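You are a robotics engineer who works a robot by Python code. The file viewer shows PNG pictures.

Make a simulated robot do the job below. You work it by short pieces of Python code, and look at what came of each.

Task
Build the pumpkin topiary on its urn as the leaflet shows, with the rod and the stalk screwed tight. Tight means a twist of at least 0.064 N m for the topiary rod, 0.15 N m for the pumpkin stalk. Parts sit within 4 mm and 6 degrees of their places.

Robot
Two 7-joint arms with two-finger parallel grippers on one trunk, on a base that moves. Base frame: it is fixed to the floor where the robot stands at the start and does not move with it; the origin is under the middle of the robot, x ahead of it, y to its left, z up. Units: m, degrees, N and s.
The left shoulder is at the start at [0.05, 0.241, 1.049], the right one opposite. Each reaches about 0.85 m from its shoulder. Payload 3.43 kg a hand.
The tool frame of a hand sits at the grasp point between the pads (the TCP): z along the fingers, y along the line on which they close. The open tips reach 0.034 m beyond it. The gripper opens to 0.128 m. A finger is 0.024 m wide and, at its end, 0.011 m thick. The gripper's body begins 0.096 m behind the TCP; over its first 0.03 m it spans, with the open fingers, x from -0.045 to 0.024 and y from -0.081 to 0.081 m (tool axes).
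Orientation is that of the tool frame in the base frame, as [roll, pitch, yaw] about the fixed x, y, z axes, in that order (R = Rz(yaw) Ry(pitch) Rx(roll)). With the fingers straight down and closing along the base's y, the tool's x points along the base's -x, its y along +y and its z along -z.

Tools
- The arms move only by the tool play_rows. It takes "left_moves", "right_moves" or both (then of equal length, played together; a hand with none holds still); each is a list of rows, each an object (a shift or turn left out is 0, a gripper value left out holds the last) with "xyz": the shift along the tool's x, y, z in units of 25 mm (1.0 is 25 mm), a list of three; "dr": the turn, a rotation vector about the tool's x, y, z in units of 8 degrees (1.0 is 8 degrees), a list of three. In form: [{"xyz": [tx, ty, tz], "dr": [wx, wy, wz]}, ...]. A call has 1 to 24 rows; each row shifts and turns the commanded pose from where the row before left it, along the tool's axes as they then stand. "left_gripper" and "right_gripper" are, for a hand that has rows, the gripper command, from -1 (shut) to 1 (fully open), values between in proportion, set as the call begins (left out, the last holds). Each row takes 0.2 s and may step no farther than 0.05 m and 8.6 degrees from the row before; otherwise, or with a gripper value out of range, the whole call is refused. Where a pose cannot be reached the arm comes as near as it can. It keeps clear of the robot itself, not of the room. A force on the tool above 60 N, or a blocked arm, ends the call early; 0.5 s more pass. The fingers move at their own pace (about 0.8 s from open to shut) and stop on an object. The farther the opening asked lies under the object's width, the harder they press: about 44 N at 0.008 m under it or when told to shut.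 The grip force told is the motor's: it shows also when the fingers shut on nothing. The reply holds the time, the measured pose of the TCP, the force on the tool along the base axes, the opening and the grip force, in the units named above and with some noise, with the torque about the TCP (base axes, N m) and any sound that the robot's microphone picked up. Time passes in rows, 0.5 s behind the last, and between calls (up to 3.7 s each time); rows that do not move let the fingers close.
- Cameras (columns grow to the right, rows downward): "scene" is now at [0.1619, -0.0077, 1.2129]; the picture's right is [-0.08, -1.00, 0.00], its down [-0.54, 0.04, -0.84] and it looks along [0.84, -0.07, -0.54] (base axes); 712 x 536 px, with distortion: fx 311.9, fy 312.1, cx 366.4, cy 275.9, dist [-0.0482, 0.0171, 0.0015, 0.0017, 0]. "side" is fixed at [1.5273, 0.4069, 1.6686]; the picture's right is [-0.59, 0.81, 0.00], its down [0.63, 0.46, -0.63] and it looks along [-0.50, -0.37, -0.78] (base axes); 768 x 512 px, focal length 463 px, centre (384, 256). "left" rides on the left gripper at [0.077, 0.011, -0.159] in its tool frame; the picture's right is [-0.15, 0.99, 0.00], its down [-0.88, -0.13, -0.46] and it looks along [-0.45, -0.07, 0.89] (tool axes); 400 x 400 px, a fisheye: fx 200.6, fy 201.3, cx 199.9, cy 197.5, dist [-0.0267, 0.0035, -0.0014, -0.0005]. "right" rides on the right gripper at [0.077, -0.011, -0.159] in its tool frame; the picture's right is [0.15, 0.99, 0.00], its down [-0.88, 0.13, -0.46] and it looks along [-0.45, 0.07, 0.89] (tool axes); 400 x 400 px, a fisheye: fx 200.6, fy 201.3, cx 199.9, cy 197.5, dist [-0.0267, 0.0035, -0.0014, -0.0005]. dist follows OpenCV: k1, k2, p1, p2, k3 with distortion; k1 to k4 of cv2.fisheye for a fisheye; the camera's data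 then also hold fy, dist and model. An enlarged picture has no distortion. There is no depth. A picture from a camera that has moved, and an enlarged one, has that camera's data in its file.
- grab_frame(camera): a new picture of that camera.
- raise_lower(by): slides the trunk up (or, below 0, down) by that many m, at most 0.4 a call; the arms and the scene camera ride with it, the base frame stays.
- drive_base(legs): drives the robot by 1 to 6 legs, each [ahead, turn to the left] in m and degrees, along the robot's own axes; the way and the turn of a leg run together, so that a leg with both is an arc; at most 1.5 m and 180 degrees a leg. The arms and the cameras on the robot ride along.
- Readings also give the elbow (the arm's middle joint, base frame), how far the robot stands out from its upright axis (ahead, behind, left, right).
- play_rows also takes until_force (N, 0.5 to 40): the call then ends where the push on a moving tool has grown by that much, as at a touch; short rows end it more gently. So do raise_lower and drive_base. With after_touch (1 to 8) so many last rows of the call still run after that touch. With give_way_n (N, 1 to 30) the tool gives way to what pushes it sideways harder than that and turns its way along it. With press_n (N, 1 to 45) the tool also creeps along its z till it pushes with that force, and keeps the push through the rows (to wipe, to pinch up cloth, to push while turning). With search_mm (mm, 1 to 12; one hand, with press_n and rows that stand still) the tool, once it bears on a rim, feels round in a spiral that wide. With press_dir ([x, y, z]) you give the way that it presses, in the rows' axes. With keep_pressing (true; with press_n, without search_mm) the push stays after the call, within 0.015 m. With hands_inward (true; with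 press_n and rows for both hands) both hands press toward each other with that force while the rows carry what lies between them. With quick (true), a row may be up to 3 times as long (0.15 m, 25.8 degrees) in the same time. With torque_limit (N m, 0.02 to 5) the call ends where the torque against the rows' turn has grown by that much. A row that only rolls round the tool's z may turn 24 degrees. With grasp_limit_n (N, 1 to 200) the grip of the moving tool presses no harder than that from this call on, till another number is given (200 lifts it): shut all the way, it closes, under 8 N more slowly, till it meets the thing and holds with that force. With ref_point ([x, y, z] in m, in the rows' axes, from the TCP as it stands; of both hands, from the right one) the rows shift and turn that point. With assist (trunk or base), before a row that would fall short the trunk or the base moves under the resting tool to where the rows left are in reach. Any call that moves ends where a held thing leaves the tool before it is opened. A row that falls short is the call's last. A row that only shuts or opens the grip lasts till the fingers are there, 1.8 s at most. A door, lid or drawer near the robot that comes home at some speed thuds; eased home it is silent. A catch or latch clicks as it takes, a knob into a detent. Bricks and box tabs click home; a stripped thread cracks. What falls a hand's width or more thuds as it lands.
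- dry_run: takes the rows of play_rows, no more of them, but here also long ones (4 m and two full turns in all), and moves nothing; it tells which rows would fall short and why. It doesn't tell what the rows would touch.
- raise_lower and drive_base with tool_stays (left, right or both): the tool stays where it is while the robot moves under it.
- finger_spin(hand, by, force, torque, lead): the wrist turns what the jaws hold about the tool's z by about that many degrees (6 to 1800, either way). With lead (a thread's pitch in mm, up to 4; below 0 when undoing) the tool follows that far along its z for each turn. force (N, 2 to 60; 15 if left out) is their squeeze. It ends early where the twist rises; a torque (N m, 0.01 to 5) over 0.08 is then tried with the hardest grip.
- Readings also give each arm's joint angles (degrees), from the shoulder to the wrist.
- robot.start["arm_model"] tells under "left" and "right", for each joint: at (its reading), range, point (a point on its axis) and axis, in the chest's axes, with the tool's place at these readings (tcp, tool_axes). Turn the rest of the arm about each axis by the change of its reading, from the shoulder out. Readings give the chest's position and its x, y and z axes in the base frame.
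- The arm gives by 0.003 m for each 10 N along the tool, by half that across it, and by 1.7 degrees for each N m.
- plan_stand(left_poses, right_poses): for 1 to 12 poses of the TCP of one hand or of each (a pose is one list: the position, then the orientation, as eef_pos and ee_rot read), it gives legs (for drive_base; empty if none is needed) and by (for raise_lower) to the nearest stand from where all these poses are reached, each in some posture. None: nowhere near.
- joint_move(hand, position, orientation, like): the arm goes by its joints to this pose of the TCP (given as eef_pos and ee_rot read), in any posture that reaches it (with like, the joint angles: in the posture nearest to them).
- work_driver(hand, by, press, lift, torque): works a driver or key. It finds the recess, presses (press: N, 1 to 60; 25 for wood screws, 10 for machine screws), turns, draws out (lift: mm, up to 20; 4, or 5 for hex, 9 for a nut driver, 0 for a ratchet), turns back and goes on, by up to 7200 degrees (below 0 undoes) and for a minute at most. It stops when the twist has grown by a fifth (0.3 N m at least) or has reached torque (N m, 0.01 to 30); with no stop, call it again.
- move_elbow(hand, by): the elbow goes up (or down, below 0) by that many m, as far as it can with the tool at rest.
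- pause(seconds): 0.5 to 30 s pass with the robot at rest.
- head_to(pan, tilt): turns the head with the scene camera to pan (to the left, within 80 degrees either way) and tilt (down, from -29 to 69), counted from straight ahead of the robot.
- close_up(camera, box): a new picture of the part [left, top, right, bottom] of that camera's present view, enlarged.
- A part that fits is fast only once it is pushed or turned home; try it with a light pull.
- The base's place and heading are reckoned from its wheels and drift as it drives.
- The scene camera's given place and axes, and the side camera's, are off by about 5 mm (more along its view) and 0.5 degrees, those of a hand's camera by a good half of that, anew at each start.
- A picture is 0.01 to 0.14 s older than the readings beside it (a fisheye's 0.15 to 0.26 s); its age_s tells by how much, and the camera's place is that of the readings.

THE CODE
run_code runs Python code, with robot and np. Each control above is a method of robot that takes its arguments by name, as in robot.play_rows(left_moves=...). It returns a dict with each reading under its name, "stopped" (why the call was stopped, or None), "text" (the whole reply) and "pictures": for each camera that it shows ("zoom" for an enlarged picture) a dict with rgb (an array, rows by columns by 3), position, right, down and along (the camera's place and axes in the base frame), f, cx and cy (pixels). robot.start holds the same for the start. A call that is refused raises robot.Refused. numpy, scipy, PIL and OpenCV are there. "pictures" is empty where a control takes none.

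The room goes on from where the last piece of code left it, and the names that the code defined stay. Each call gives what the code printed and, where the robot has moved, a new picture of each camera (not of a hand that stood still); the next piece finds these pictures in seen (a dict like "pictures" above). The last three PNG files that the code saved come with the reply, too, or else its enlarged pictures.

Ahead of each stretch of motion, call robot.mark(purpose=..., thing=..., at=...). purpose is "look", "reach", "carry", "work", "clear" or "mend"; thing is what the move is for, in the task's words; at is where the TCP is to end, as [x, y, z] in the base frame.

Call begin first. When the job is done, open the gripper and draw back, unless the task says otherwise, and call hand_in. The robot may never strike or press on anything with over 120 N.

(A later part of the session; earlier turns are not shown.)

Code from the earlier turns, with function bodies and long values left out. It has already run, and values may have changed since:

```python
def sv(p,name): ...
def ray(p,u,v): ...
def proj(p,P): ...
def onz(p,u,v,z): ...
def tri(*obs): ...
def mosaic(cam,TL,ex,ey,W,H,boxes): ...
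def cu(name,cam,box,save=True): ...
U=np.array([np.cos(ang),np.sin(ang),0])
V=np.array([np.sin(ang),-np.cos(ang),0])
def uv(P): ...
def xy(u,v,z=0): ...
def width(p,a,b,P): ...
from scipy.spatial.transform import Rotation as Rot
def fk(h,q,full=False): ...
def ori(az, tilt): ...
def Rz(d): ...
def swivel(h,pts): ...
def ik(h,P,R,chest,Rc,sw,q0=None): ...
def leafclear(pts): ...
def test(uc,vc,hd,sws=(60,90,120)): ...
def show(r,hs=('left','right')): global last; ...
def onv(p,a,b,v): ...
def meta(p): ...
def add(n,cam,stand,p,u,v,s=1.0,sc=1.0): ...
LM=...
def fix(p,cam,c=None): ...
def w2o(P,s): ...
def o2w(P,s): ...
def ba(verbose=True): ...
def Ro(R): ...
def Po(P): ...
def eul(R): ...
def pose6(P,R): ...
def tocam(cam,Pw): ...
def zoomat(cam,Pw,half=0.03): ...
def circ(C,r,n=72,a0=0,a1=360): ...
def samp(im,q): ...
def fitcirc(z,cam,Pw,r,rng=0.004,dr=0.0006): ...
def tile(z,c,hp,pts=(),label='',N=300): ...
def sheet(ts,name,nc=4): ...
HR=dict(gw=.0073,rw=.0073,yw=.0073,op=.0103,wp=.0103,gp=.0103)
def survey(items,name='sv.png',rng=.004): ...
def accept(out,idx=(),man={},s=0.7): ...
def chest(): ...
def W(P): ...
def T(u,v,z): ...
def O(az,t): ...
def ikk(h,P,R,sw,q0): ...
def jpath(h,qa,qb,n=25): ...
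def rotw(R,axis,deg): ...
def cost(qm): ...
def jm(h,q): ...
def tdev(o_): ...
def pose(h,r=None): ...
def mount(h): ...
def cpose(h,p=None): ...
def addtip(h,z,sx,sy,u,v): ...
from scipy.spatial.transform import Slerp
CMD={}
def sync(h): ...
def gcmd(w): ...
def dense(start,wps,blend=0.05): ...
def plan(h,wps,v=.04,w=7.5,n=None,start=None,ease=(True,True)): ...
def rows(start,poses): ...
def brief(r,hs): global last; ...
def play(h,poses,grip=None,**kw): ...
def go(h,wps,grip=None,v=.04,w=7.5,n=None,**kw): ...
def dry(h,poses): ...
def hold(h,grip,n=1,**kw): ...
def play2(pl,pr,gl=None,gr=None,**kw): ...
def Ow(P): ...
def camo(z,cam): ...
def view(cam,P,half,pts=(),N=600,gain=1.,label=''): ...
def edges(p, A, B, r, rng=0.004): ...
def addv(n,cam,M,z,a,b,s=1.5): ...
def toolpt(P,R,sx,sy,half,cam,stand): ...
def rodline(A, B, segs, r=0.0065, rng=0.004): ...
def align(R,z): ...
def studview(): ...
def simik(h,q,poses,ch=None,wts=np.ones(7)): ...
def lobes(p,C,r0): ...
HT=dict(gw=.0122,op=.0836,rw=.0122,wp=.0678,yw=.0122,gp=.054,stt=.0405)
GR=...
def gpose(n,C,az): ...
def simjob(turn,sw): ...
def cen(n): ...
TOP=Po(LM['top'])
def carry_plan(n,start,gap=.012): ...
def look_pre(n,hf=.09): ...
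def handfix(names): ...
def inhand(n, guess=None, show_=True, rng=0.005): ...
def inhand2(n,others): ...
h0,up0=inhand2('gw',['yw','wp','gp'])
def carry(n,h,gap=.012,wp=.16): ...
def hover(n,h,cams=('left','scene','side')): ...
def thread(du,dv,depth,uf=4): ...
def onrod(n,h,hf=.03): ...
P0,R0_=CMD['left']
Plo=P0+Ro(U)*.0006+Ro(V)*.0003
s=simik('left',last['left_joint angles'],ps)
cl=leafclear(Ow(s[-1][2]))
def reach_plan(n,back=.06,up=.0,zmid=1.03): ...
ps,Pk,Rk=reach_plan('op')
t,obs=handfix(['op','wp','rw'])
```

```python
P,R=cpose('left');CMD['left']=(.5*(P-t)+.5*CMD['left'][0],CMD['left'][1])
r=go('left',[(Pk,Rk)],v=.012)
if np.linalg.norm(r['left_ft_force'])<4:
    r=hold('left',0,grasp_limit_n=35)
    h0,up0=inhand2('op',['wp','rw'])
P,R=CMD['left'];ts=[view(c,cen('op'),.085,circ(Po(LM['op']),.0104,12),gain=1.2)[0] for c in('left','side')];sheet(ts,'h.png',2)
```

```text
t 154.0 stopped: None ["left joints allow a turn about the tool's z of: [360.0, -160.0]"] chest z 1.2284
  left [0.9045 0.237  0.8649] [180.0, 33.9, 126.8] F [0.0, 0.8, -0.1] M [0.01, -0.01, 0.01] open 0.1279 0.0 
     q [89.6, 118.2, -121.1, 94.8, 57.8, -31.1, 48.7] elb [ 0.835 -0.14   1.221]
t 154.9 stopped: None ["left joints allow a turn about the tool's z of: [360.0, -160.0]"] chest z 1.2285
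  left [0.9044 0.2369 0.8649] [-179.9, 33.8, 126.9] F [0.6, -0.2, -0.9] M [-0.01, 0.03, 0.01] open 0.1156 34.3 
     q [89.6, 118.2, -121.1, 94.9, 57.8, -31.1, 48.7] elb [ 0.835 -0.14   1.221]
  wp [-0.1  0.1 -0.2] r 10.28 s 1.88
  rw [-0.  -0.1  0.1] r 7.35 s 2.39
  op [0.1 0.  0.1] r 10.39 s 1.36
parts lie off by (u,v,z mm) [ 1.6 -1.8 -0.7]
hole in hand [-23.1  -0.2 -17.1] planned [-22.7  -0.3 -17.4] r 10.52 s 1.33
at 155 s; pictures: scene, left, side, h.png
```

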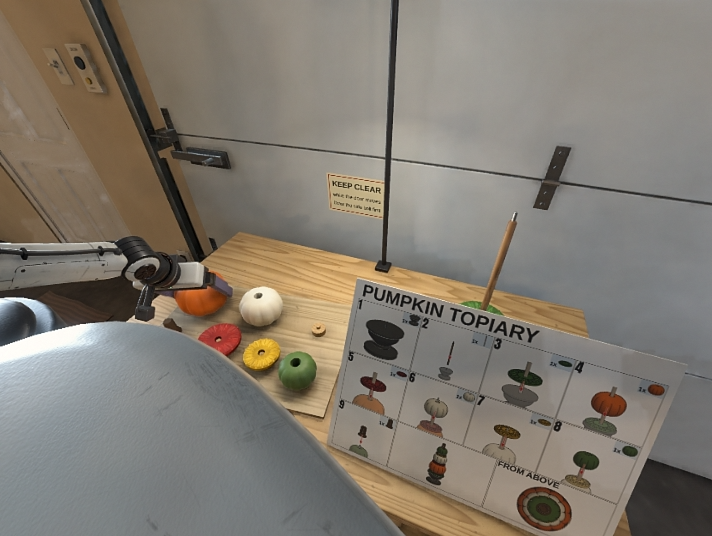

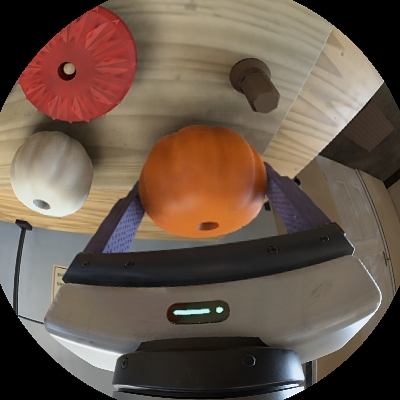

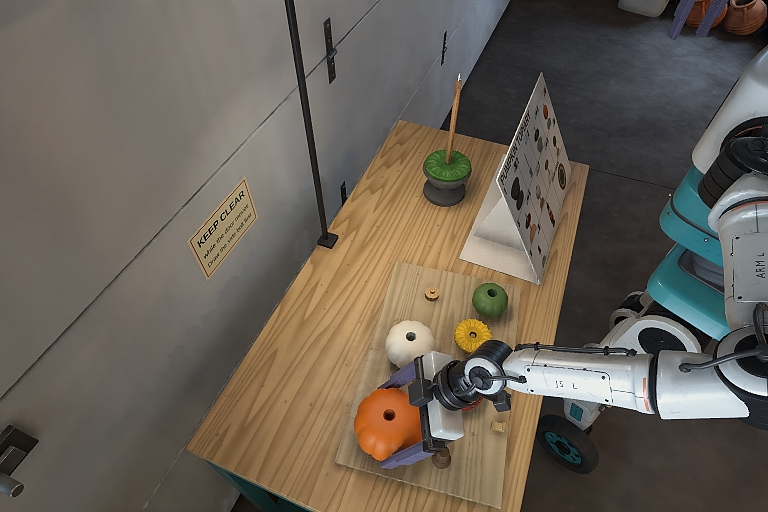

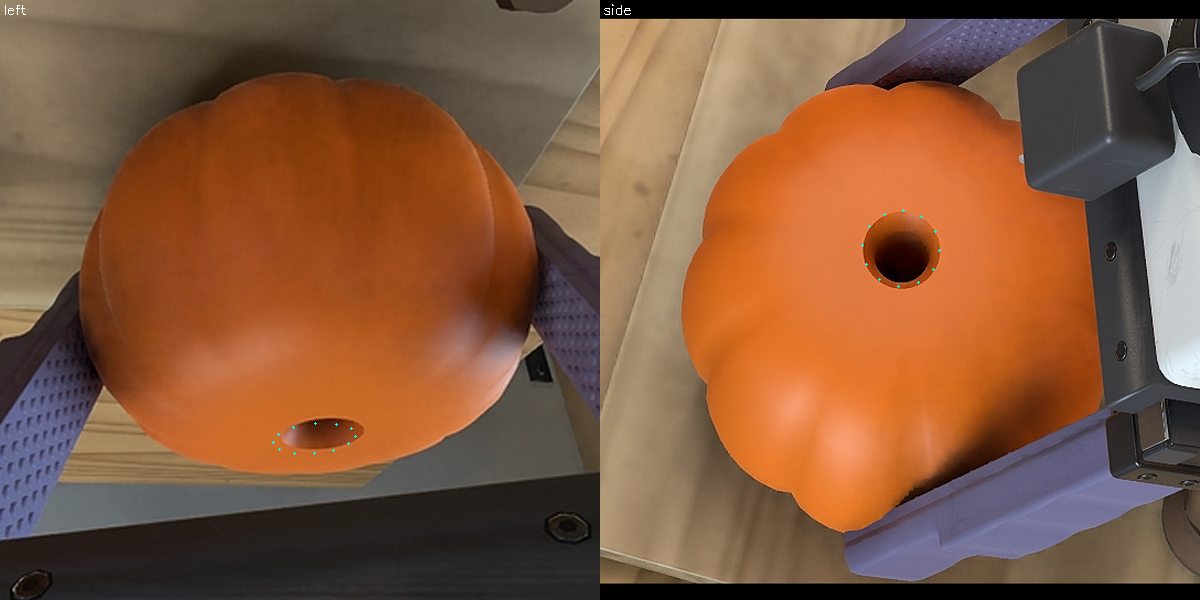

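```python
h0=np.array([-.0229,-.0002,-.0173])
ps=carry('op',h0)
robot.mark(purpose='carry',thing='orange pumpkin',at=(ps[-1][0]-[0,0,.256]).round(3).tolist())
r=play('left',ps)
X=hover('op',h0)
def rodlat(h,z0=.93,z1=1.02):
    # rod against the held part, across the hand camera's view
    z=zoomat('left',Ow(TOP*[1,1,0]+[0,0,(z0+z1)/2]),.06);p=fix(z,'left');n,x,s=edges(p,TOP*[1,1,0]+[0,0,z0],TOP*[1,1,0]+[0,0,z1],.0065,.005)
    P,R=cpose('left');g=P+R@h;print('hand cam: n',(W(n)-W(0*n)).round(2),'hole-rod along n (mm)',(((g-TOP)@n-x[:2])*1e3).round(1),'s %.2f'%s)
rodlat(h0)
```

```text
22 pred [ 96.  43. -65.  75. 101. -89. -23.] 0.0000 every row is in reach
t 159.8 stopped: None ["left joints allow a turn about the tool's z of: [150.0, -200.0]"] chest z 1.2296
  left [0.2733 0.3428 1.2132] [-179.8, 33.8, 19.1] F [1.0, 0.1, -0.6] M [-0.02, -0.06, 0.01] open 0.1156 34.0 
     q [96.8, 43.4, -66.2, 74.9, 101.8, -87.9, -22.8] elb [0.613 0.161 1.266]
  left hole vs top (u,v) [ 0.5  0.6 94.6] r 10.51 s 1.06
   in hand [-22.9  -0.2 -17.3]
  scene hole vs top (u,v) [-1.7 -1.2 94.6] r 10.31 s 0.97
  side hole vs top (u,v) [ 1.6  7.1 94.6] r 10.62 s 0.98
hole - top, triangulated [-3.   8.1 92.1]  by hand pose [ 0.5  0.5 94.6]  by cmd [ 0.   0.  95.6]
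hand cam: n [-0.07 -1.    0.  ] hole-rod along n (mm) [2.9 2.6] s 2.45
at 160 s; pictures: scene, left, side, h.png
```

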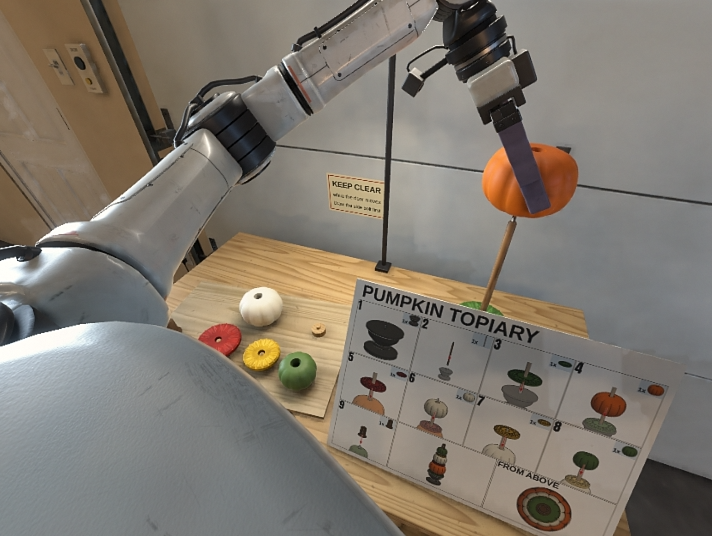

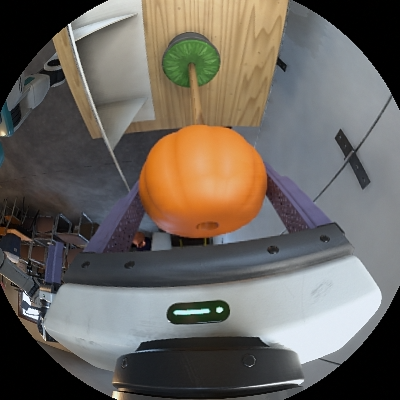

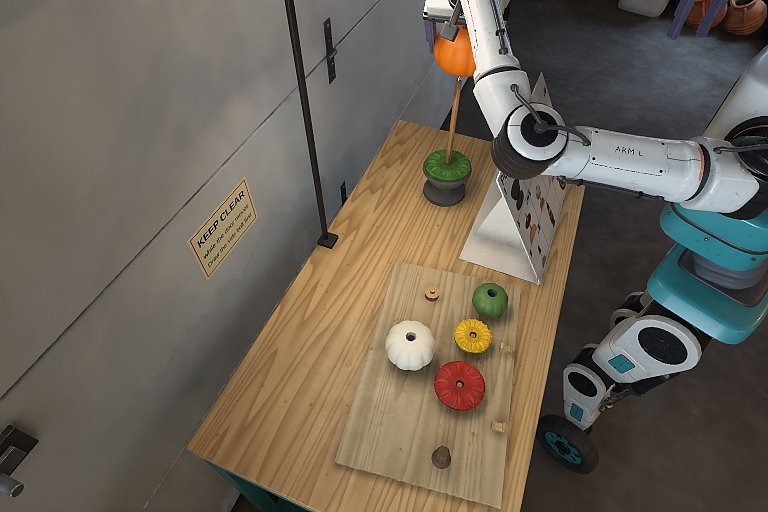

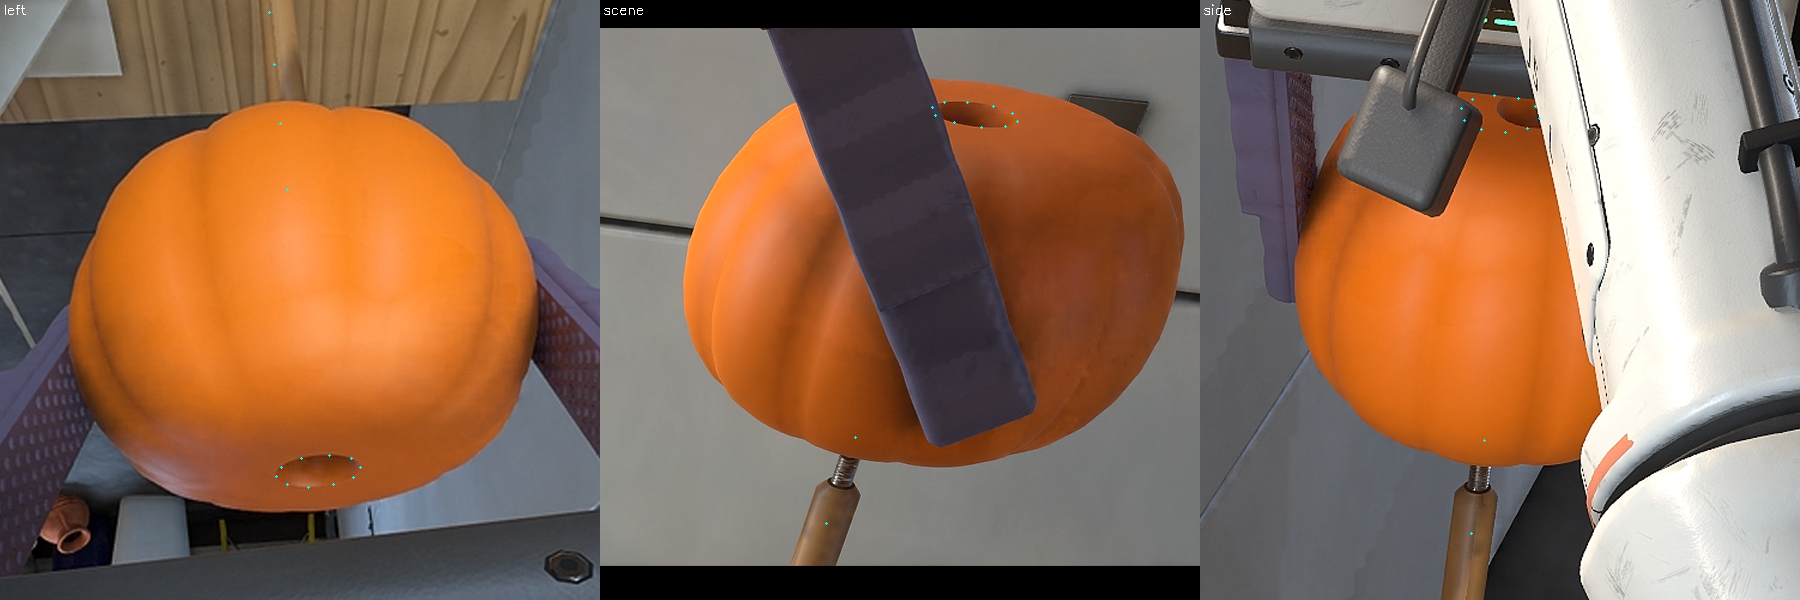

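```python
r=thread(.002,.0021,.06)
if not r['stopped'] and np.linalg.norm(r['left_ft_force'])<5:
    P0,R0_=CMD['left'];zt=.889+HT['gw']+HT['op'];Plo=P0.copy();Plo[2]=zt-(R0_@h0)[2]+.008
    ps=plan('left',[(Plo,R0_)],v=.013);s=simik('left',last['left_joint angles'],ps);cl=leafclear(Ow(s[-1][2]));print(len(ps),s[-1][0].round(),cl)
sheet([view(c,TOP-[0,0,.05],.08,[TOP-[0,0,k] for k in(0,.03,.06,.09,.12)],gain=1.2)[0] for c in('left','side','scene')],'h.png',3);rodlat(h0,.92,.98)
```

```text
t 162.6 stopped: None ["left joints allow a turn about the tool's z of: [140.0, -200.0]"] chest z 1.2305
  left [0.2747 0.3463 1.1531] [-179.9, 33.8, 19.2] F [0.7, -1.2, -1.5] M [0.0, -0.02, 0.01] open 0.1156 34.3 
     q [90.2, 47.0, -68.0, 80.3, 100.4, -81.0, -23.9] elb [0.627 0.16  1.238]
17 [ 71.  50. -73.  83.  94. -60. -31.] 0.11001057396597488
hand cam: n [-0.07 -1.    0.  ] hole-rod along n (mm) [-0.9 -1. ] s 2.81
at 163 s; pictures: scene, left, side, h.png
```

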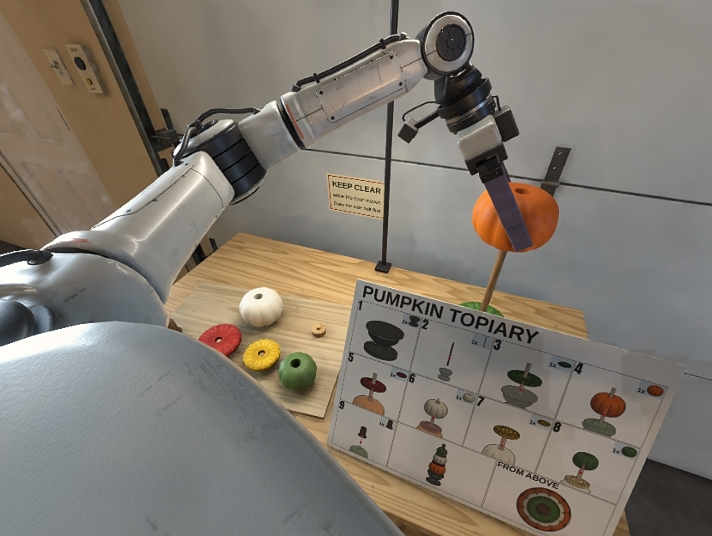

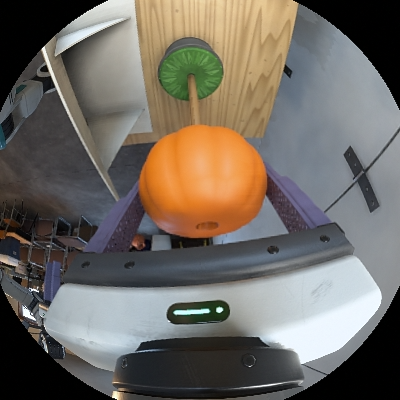

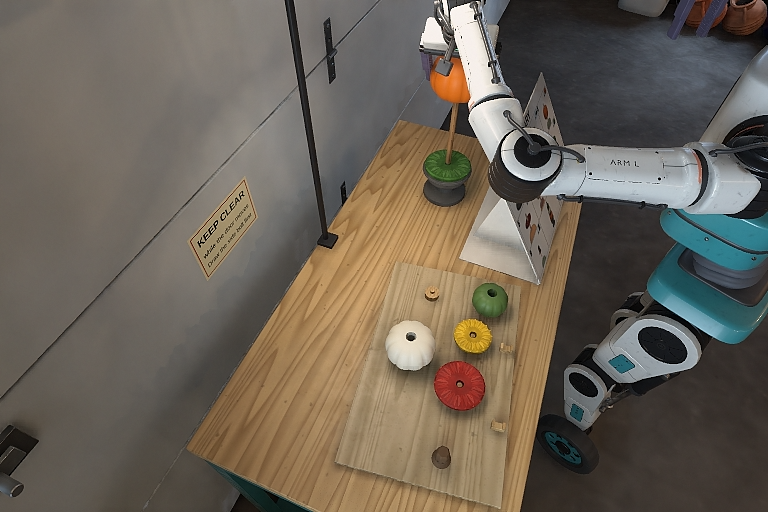

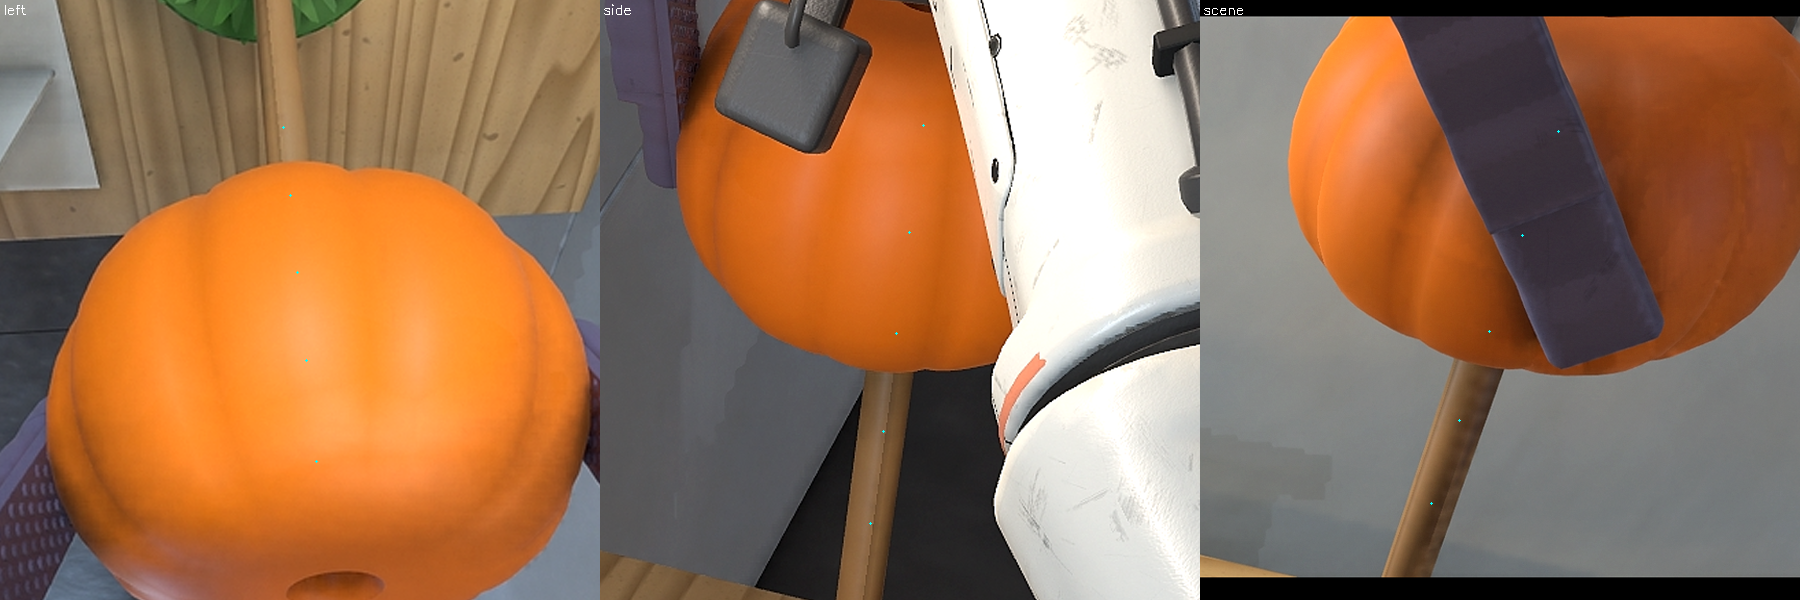

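```python
def touch(depth=.014,uf=4):
    P0,R0_=CMD['left'];return play('left',[(P0-[0,0,k],R0_) for k in np.arange(.002,depth+1e-6,.002)],until_force=uf)
r=play('left',ps)
if not r['stopped'] and np.linalg.norm(r['left_ft_force'])<10: r=touch()
def stackview(zc,hf=.085):
    sheet([view(c,TOP*[1,1,0]+[0,0,zc],hf,[TOP],gain=1.2)[0] for c in('left','side','scene')],'h.png',3)
P,R=cpose('left');print('top of part',W(P+R@h0),zt);stackview(.94)
```

```text
t 166.4 stopped: None ["left joints allow a turn about the tool's z of: [140.0, -200.0]"] chest z 1.2302
  left [0.2763 0.3466 0.9639] [-179.9, 33.8, 19.2] F [-1.8, 0.6, -1.1] M [-0.02, 0.0, -0.01] open 0.1156 33.9 
     q [70.1, 49.4, -72.6, 83.3, 93.6, -60.5, -30.6] elb [0.644 0.145 1.164]
t 168.1 stopped: stopped in row 6 (left hand): the force on the tool changed by as much as was asked; the commanded pose now lies on the row's line, as far along as the tool got ["left joints allow a turn about the tool's z of: [140.0, -200.0]", "stopped in row 6 (left hand): the force on the tool changed by as much as was asked; the commanded pose now lies on the row's line, as far along as the tool got"] chest z 1.2301
  left [0.2758 0.3464 0.9566] [-180.0, 33.8, 19.2] F [-0.1, 0.5, -0.2] M [-0.02, -0.01, 0.02] open 0.1156 34.3 
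     q [69.3, 49.2, -72.5, 82.9, 93.3, -59.9, -30.9] elb [0.645 0.143 1.161]
top of part [0.2669 0.3475 0.985 ] 0.9848
at 168 s; pictures: scene, left, side, h.png
```

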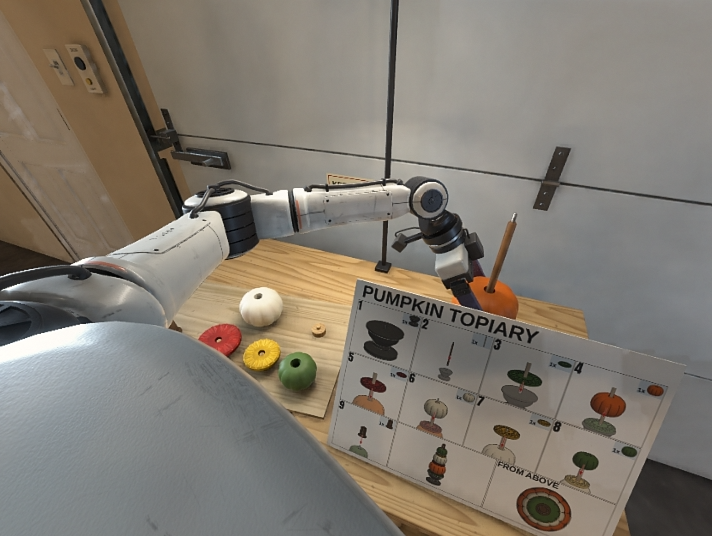

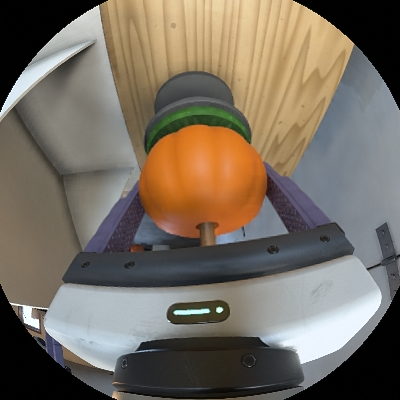

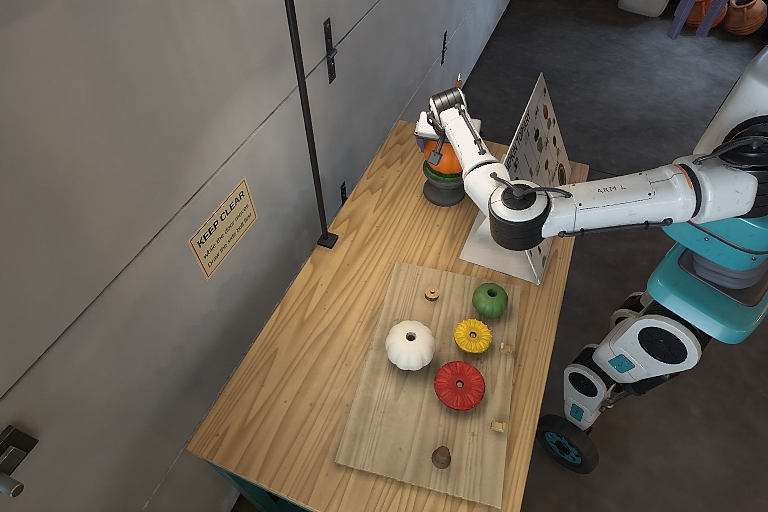

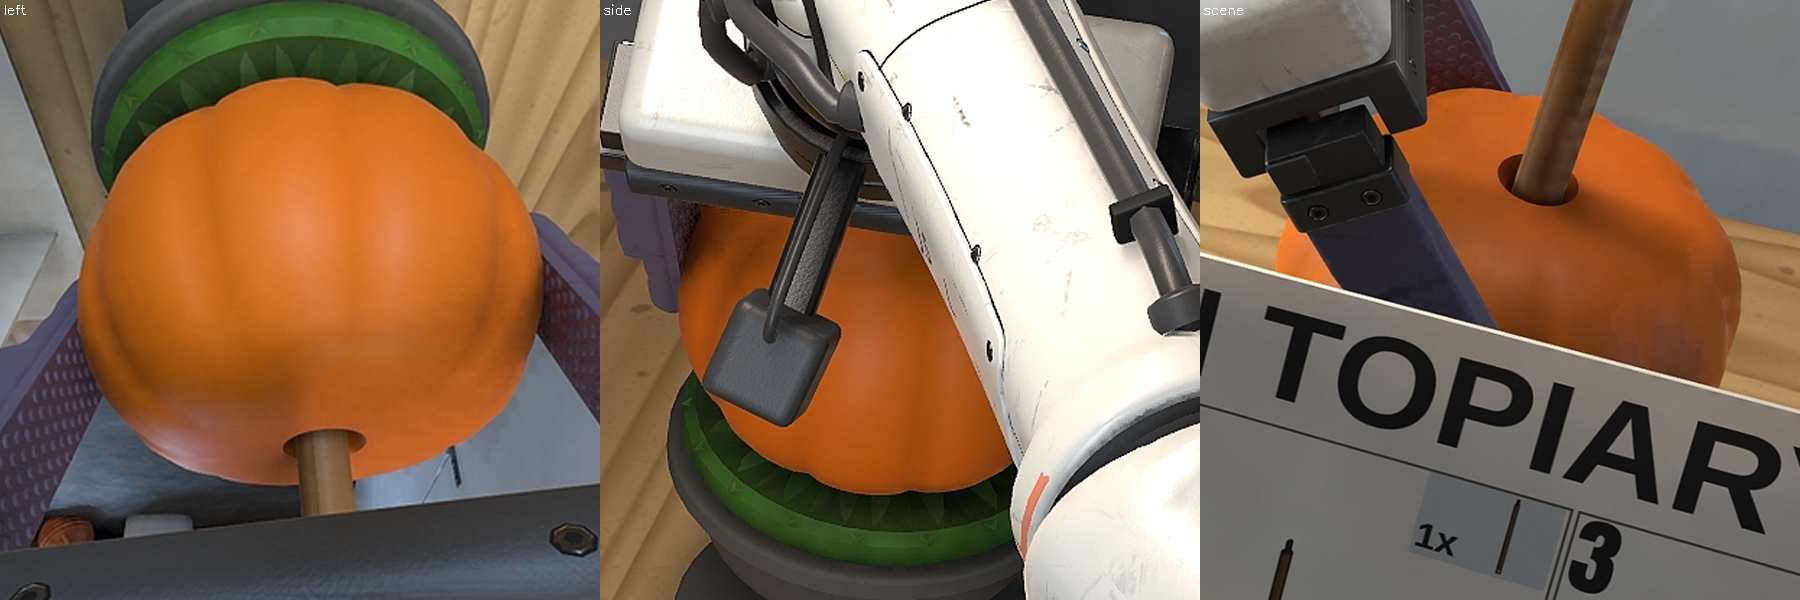

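```python
GR['rw']=(135,32,.026,175)
ps,Pk,Rk=reach_plan('rw',back=.02,up=.02)
s=simik('left',last['left_joint angles'],ps+[(Pk,Rk)]);print([x[0].round() for x in s[-8::2]],s[-1][0].round())
s2=simik('left',s[-1][0],carry_plan('rw',(Pk,Rk)));print(s2[-1][0].round(),max(x[1] for x in s2))
print([W(p).round(2) for p,R in ps[::2]])
```

```text
18 pred [  75.  128. -115.   98.  137.  -41.  -84.] 0.0000 clear 0.114 every row is in reach
[array([ 62., 120., -85., 108., 130., -49., -65.]), array([ 65., 129., -95., 106., 135., -48., -74.]), array([  70.,  133., -106.,  100.,  137.,  -47.,  -82.]), array([  75.,  128., -115.,   98.,  137.,  -41.,  -84.])] [  80.  124. -122.   95.  138.  -37.  -86.]
[  80.   36.  -40.   75.   84. -102.  -26.] 5.24802135637244e-05
[array([0.29, 0.35, 0.97]), array([0.36, 0.34, 1.  ]), array([0.44, 0.34, 1.02]), array([0.52, 0.32, 1.02]), array([0.59, 0.28, 1.01]), array([0.65, 0.24, 0.99]), array([0.72, 0.19, 0.98]), array([0.79, 0.14, 0.96]), array([0.81, 0.13, 0.9 ])]
at 168 s; pictures: scene, side
```

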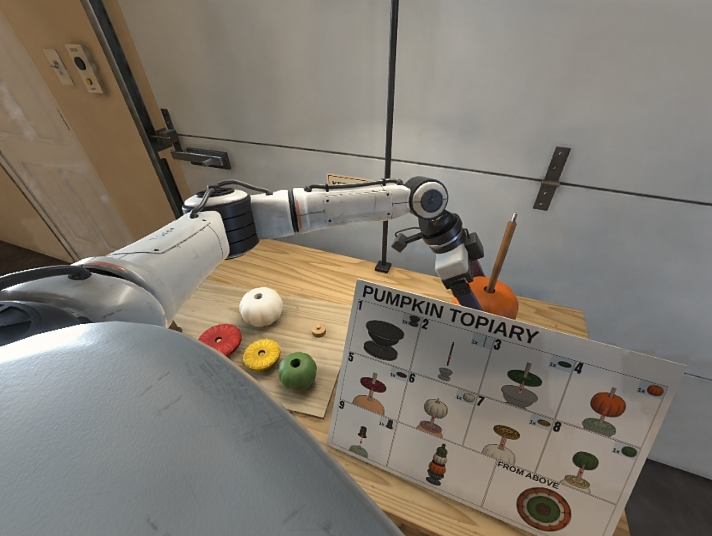

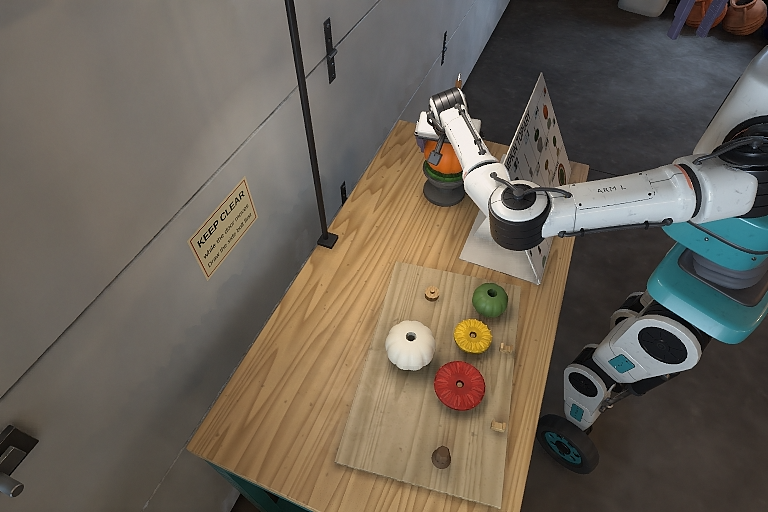

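```python
robot.mark(purpose='clear',thing='orange pumpkin',at=ps[3][0].round(3).tolist())
r=hold('left',.128)
robot.mark(purpose='reach',thing='red wreath',at=Pk.round(3).tolist())
r=play('left',ps)
t,obs=handfix(['rw','wp','yw','gp'])
P,R=cpose('left');e=P-t-CMD['left'][0];print('hand vs cmd',e*1e3)
if not r['stopped'] and np.linalg.norm(e)<.006:
    CMD['left']=(CMD['left'][0]+.7*e,CMD['left'][1])
    r=go('left',[(Pk+[0,0,.001],Rk)],grip=.114,v=.012)
    if np.linalg.norm(r['left_ft_force'])<4:
        r=hold('left',0,grasp_limit_n=30)
        h0,up0=inhand2('rw',['wp','yw'])
P,R=CMD['left'];sheet([view(c,cen('rw'),.075,circ(Po(LM['rw']),.0074,12),gain=1.2)[0] for c in('left','scene')]+[view('side',TOP-[0,0,.16],.17,[TOP])[0]],'h.png',3)
```

```text
t 168.9 stopped: None ["left joints allow a turn about the tool's z of: [140.0, -200.0]"] chest z 1.2302
  left [0.2759 0.3464 0.9565] [-180.0, 33.8, 19.2] F [0.3, 0.2, 0.9] M [-0.01, 0.01, 0.03] open 0.1282 0.0 
     q [69.3, 49.2, -72.5, 83.0, 93.3, -59.9, -30.9] elb [0.645 0.143 1.161]
t 172.9 stopped: None ["left joints allow a turn about the tool's z of: [100.0, -270.0]"] chest z 1.2309
  left [0.8016 0.1353 0.8858] [179.6, 32.2, 56.0] F [0.1, -0.2, -1.2] M [-0.01, 0.0, -0.02] open 0.1282 0.1 
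     q [78.3, 128.8, -115.8, 97.6, 134.0, -42.0, -82.8] elb [ 0.826 -0.194  1.26 ]
  rw [-2.2  1.2  0.4] r 7.27 s 1.86
  wp [ 1.5 -1.2  1.4] r 10.61 s 0.51
  yw [ 0.2  0.7 -1.2] r 7.26 s 1.90
  gp [ 0.6 -0.6 -0.6] r 10.54 s 0.74
parts lie off by (u,v,z mm) [ 7.4 -3.5  2. ]
hand vs cmd [-6.5067 -5.0087 -4.5069]
at 173 s; pictures: scene, left, side, h.png
```

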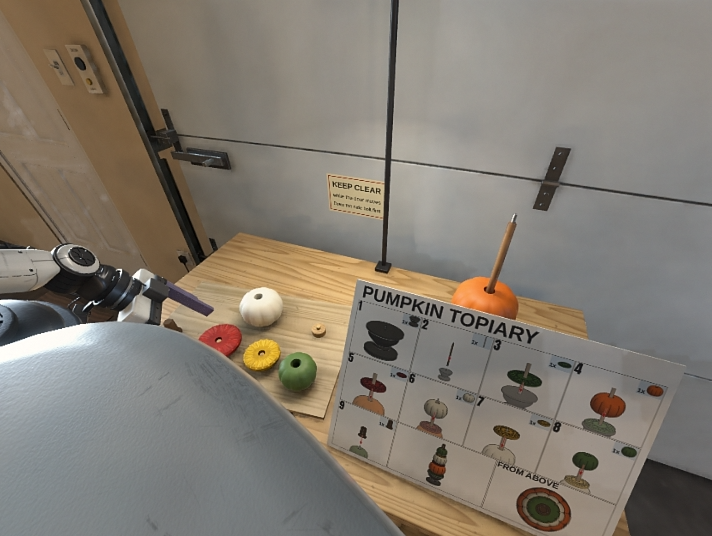

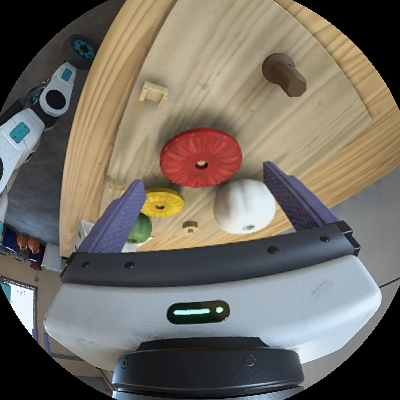

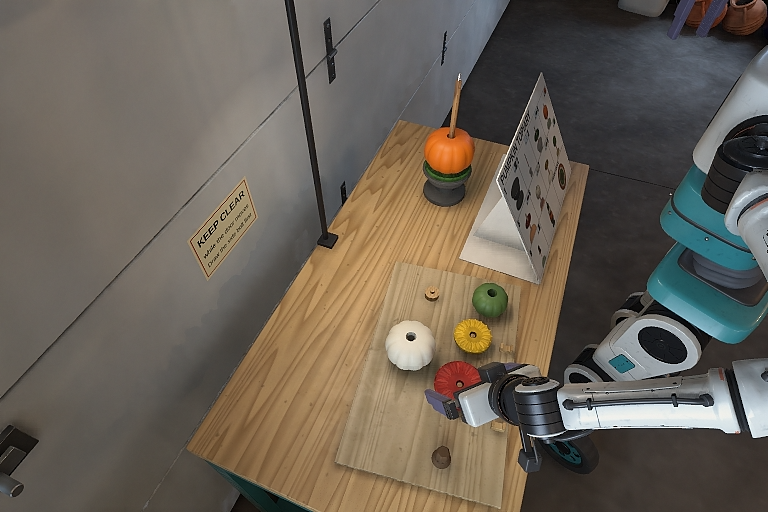

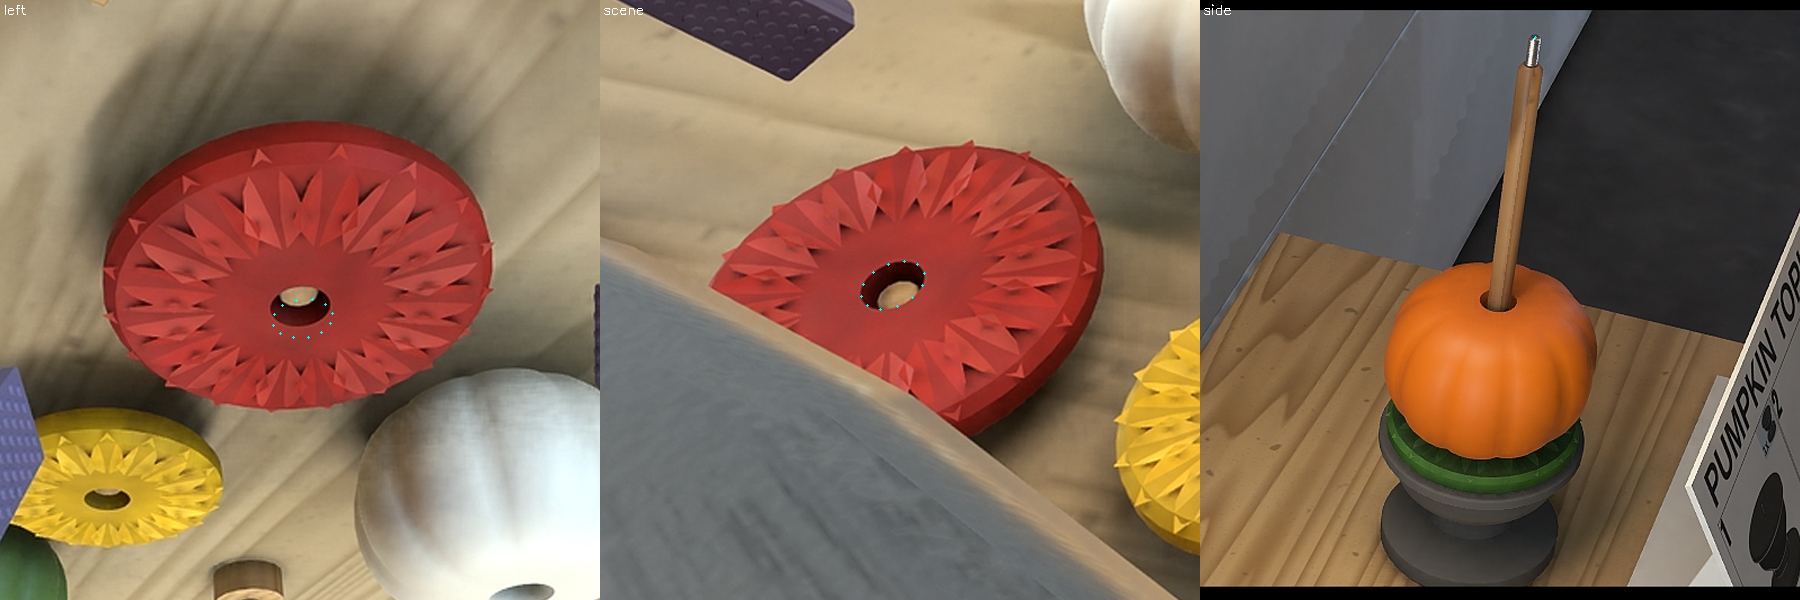

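```python
HR['stt']=.0086
def handfix(names,rng=.012):
    A_=np.zeros((3,3));b=np.zeros(3);rs_=[];obs=[];ts=[]
    for n in names:
        z=zoomat('left',LM[n],.025);C,rr,s=fitcirc(z,'left',LM[n],HR[n],rng if n!='stt' else .005);C,rr,s=fitcirc(z,'left',Ow(C),HR[n],.002);p=fix(z,'left');d=C-p['position'];D=np.linalg.norm(d);d/=D;M=np.eye(3)-np.outer(d,d)
        ts.append(tile(z,proj(p,C)[0],.02*p['f']/D/(d@p['along']),proj(p,circ(C,rr,12)),n)[0])
        if s<.9: print(' ',n,'dropped',s);continue
        e=C-Po(LM[n]);A_+=M;b+=M@e;rs_.append((n,M,e,rr,s));obs.append((n,z,proj(p,C)[0]))
    t=np.linalg.solve(A_+np.eye(3)*.02,b)
    for n,M,e,rr,s in rs_: print(' ',n,(M@(e-t)*1e3).round(1),'r %.2f s %.2f'%(rr*1e3,s))
    sheet(ts,'hf.png',len(ts));print('parts lie off by (u,v,z mm)',((W(t)-W(0*t))*1e3).round(1));return t,obs
t,obs=handfix(['rw','wp','yw','stt'])
P,R=cpose('left');e=P-t-CMD['left'][0];print('hand vs cmd',e*1e3)
```

```text
rw [-0.1  0.   0.1] r 7.27 s 1.89
  wp [-0.   0.1 -0.1] r 10.05 s 1.44
  yw [ 0.1  0.1 -0.2] r 7.27 s 1.91
  stt [ 0.1 -0.2  0.2] r 8.40 s 1.24
parts lie off by (u,v,z mm) [ 0.4 -0.4 -3.5]
hand vs cmd [-0.2467 -0.5754  1.0263]
at 173 s; pictures: hf.png
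```

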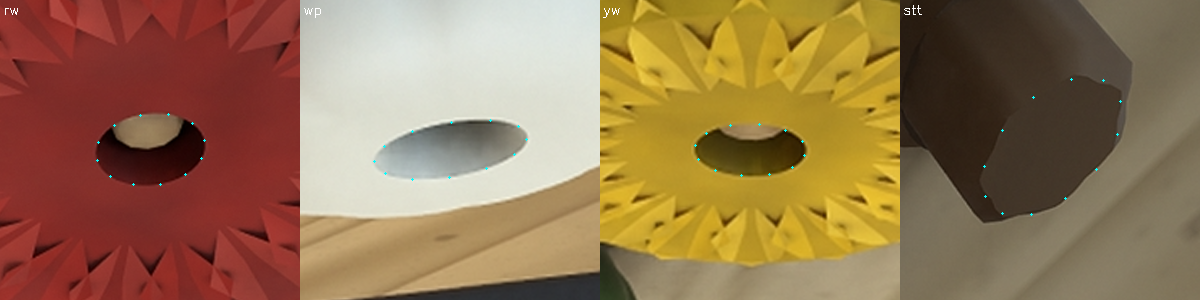

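```python
def settle_cmd():
    P,R=cpose('left');CMD['left']=(P-Ro(U)*.001+Ro(V)*.0007+[0,0,.001],CMD['left'][1])
settle_cmd()
r=go('left',[(Pk,Rk)],grip=.114,v=.012)
if np.linalg.norm(r['left_ft_force'])<4:
    r=hold('left',0,grasp_limit_n=30)
    h0,up0=inhand2('rw',['stt','yw'])
P,R=CMD['left'];sheet([view(c,cen('rw'),.075,circ(Po(LM['rw']),.0074,12),gain=1.2)[0] for c in('left','scene')],'h.png',2)
```

```text
t 174.4 stopped: None ["left joints allow a turn about the tool's z of: [100.0, -270.0]"] chest z 1.2326
  left [0.7945 0.1423 0.8513] [179.7, 32.2, 56.5] F [-0.1, -0.7, -0.3] M [-0.01, 0.02, -0.05] open 0.114 0.1 
     q [82.0, 124.7, -123.4, 95.1, 135.7, -37.0, -85.2] elb [ 0.833 -0.174  1.246]
t 176.2 stopped: None ["left joints allow a turn about the tool's z of: [100.0, -270.0]"] chest z 1.2325
  left [0.7943 0.1425 0.8511] [179.6, 32.2, 56.5] F [0.2, -0.1, 0.1] M [0.04, 0.01, 0.02] open 0.0908 25.9 
     q [82.0, 124.7, -123.4, 95.1, 135.7, -37.0, -85.1] elb [ 0.833 -0.174  1.246]
  stt [ 0.1  0.1 -0.1] r 8.49 s 1.33
  yw [ 0.1 -0.2 -0. ] r 7.41 s 1.88
  rw [-0.2  0.1  0.1] r 7.41 s 1.94
parts lie off by (u,v,z mm) [ 1.4 -1.9 -0.6]
hole in hand [-3.5 -0.3 21.5] planned [-3.4 -0.  21.5] r 7.44 s 1.96
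at 176 s; pictures: scene, left, side, hf.png, h.png
```

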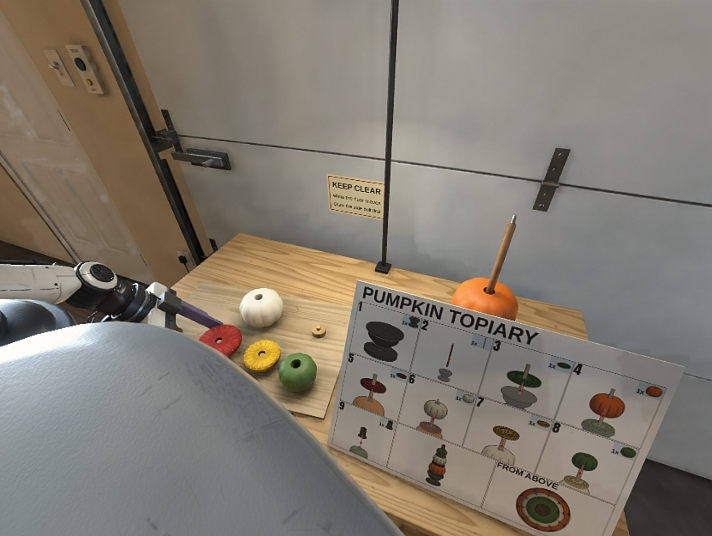

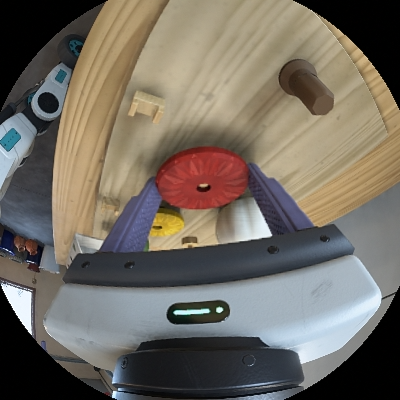

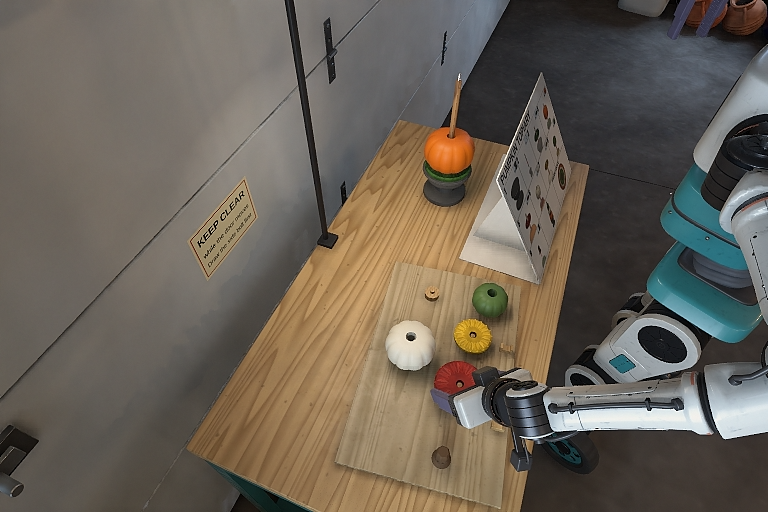

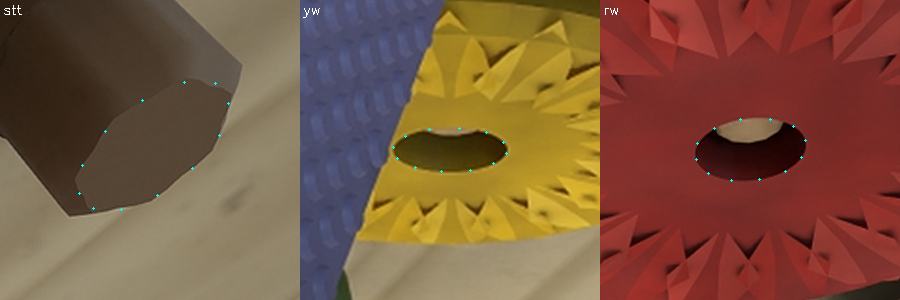

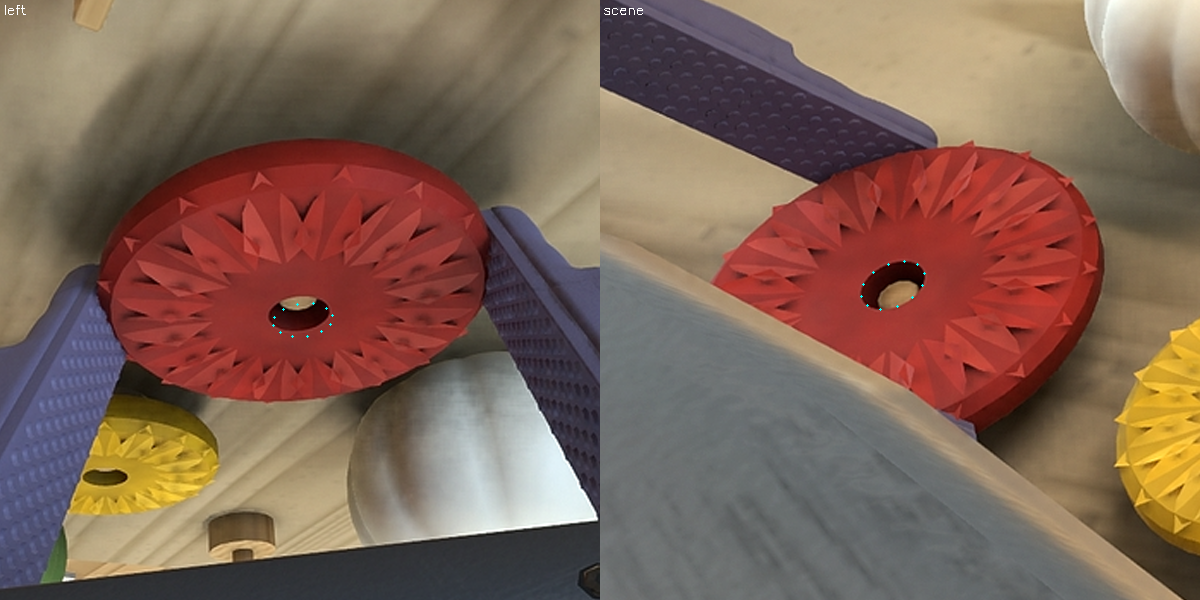

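```python
def carry(n,h,gap=.012,wp=.16,off=(.0015,.002)):
    Pk,Rk=CMD['left'];Rh=O(GR[n][3],GR[n][1]);Ph=TOP+[0,0,HT[n]+gap]-Rh@h+Ro(U)*off[0]+Ro(V)*off[1]
    Rm=Slerp([0,1],Rot.from_matrix([Rk,Rh]))(.8).as_matrix()
    ps=plan('left',[(Pk+[0,0,.1],Rk,.045),(Ph+Ro(U)*wp-Ro(V)*.01+[0,0,.005],Rm,.08),(Ph,Rh)],v=.04,w=7.8)
    s=simik('left',last['left_joint angles'],ps);print(len(ps),'pred',s[-1][0].round(),'%.4f'%max(x[1] for x in s),'clear %.3f'%min(leafclear(Ow(x[2])) for x in s),dry('left',ps));return ps
ps=carry('rw',h0)
robot.mark(purpose='carry',thing='red wreath',at=(ps[-1][0]-[0,0,.172]).round(3).tolist())
r=play('left',ps)
X=hover('rw',h0);rodlat(h0,1.0,1.08)
s=simik('left',last['left_joint angles'],plan('left',[(ps[-1][0]-[0,0,.172],ps[-1][1])]));print(s[-1][0].round(),leafclear(Ow(s[-1][2])))
```

```text
20 pred [  81.   37.  -42.   75.   85. -100.  -26.] 0.0001 clear 0.178 every row is in reach
t 180.7 stopped: None ["left joints allow a turn about the tool's z of: [140.0, -200.0]"] chest z 1.2293
  left [0.281  0.3438 1.1872] [179.9, 32.0, 16.6] F [0.2, -0.5, -0.3] M [0.01, 0.01, 0.0] open 0.0908 25.4 
     q [81.5, 37.4, -42.3, 75.7, 85.9, -100.1, -25.4] elb [0.584 0.17  1.204]
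  left hole vs top (u,v) [ 3.4  1.4 25.7] r 7.46 s 1.51
   in hand [-3.8 -0.2 21.7]
  scene hole vs top (u,v) [-1.2  3.6 25.7] r 7.40 s 0.51
  side hole vs top (u,v) [-1.4  0.1 25.7] r 6.76 s 1.56
hole - top, triangulated [-0.5  0.1 26.7]  by hand pose [ 3.8  1.3 25.7]  by cmd [ 1.5  2.  24.2]
hand cam: n [-0.03 -1.    0.  ] hole-rod along n (mm) [2.3 1.6] s 1.17
[ 60.  42. -44.  83.  81. -82. -32.] 0.10934926299840222
at 181 s; pictures: scene, left, side, h.png
```

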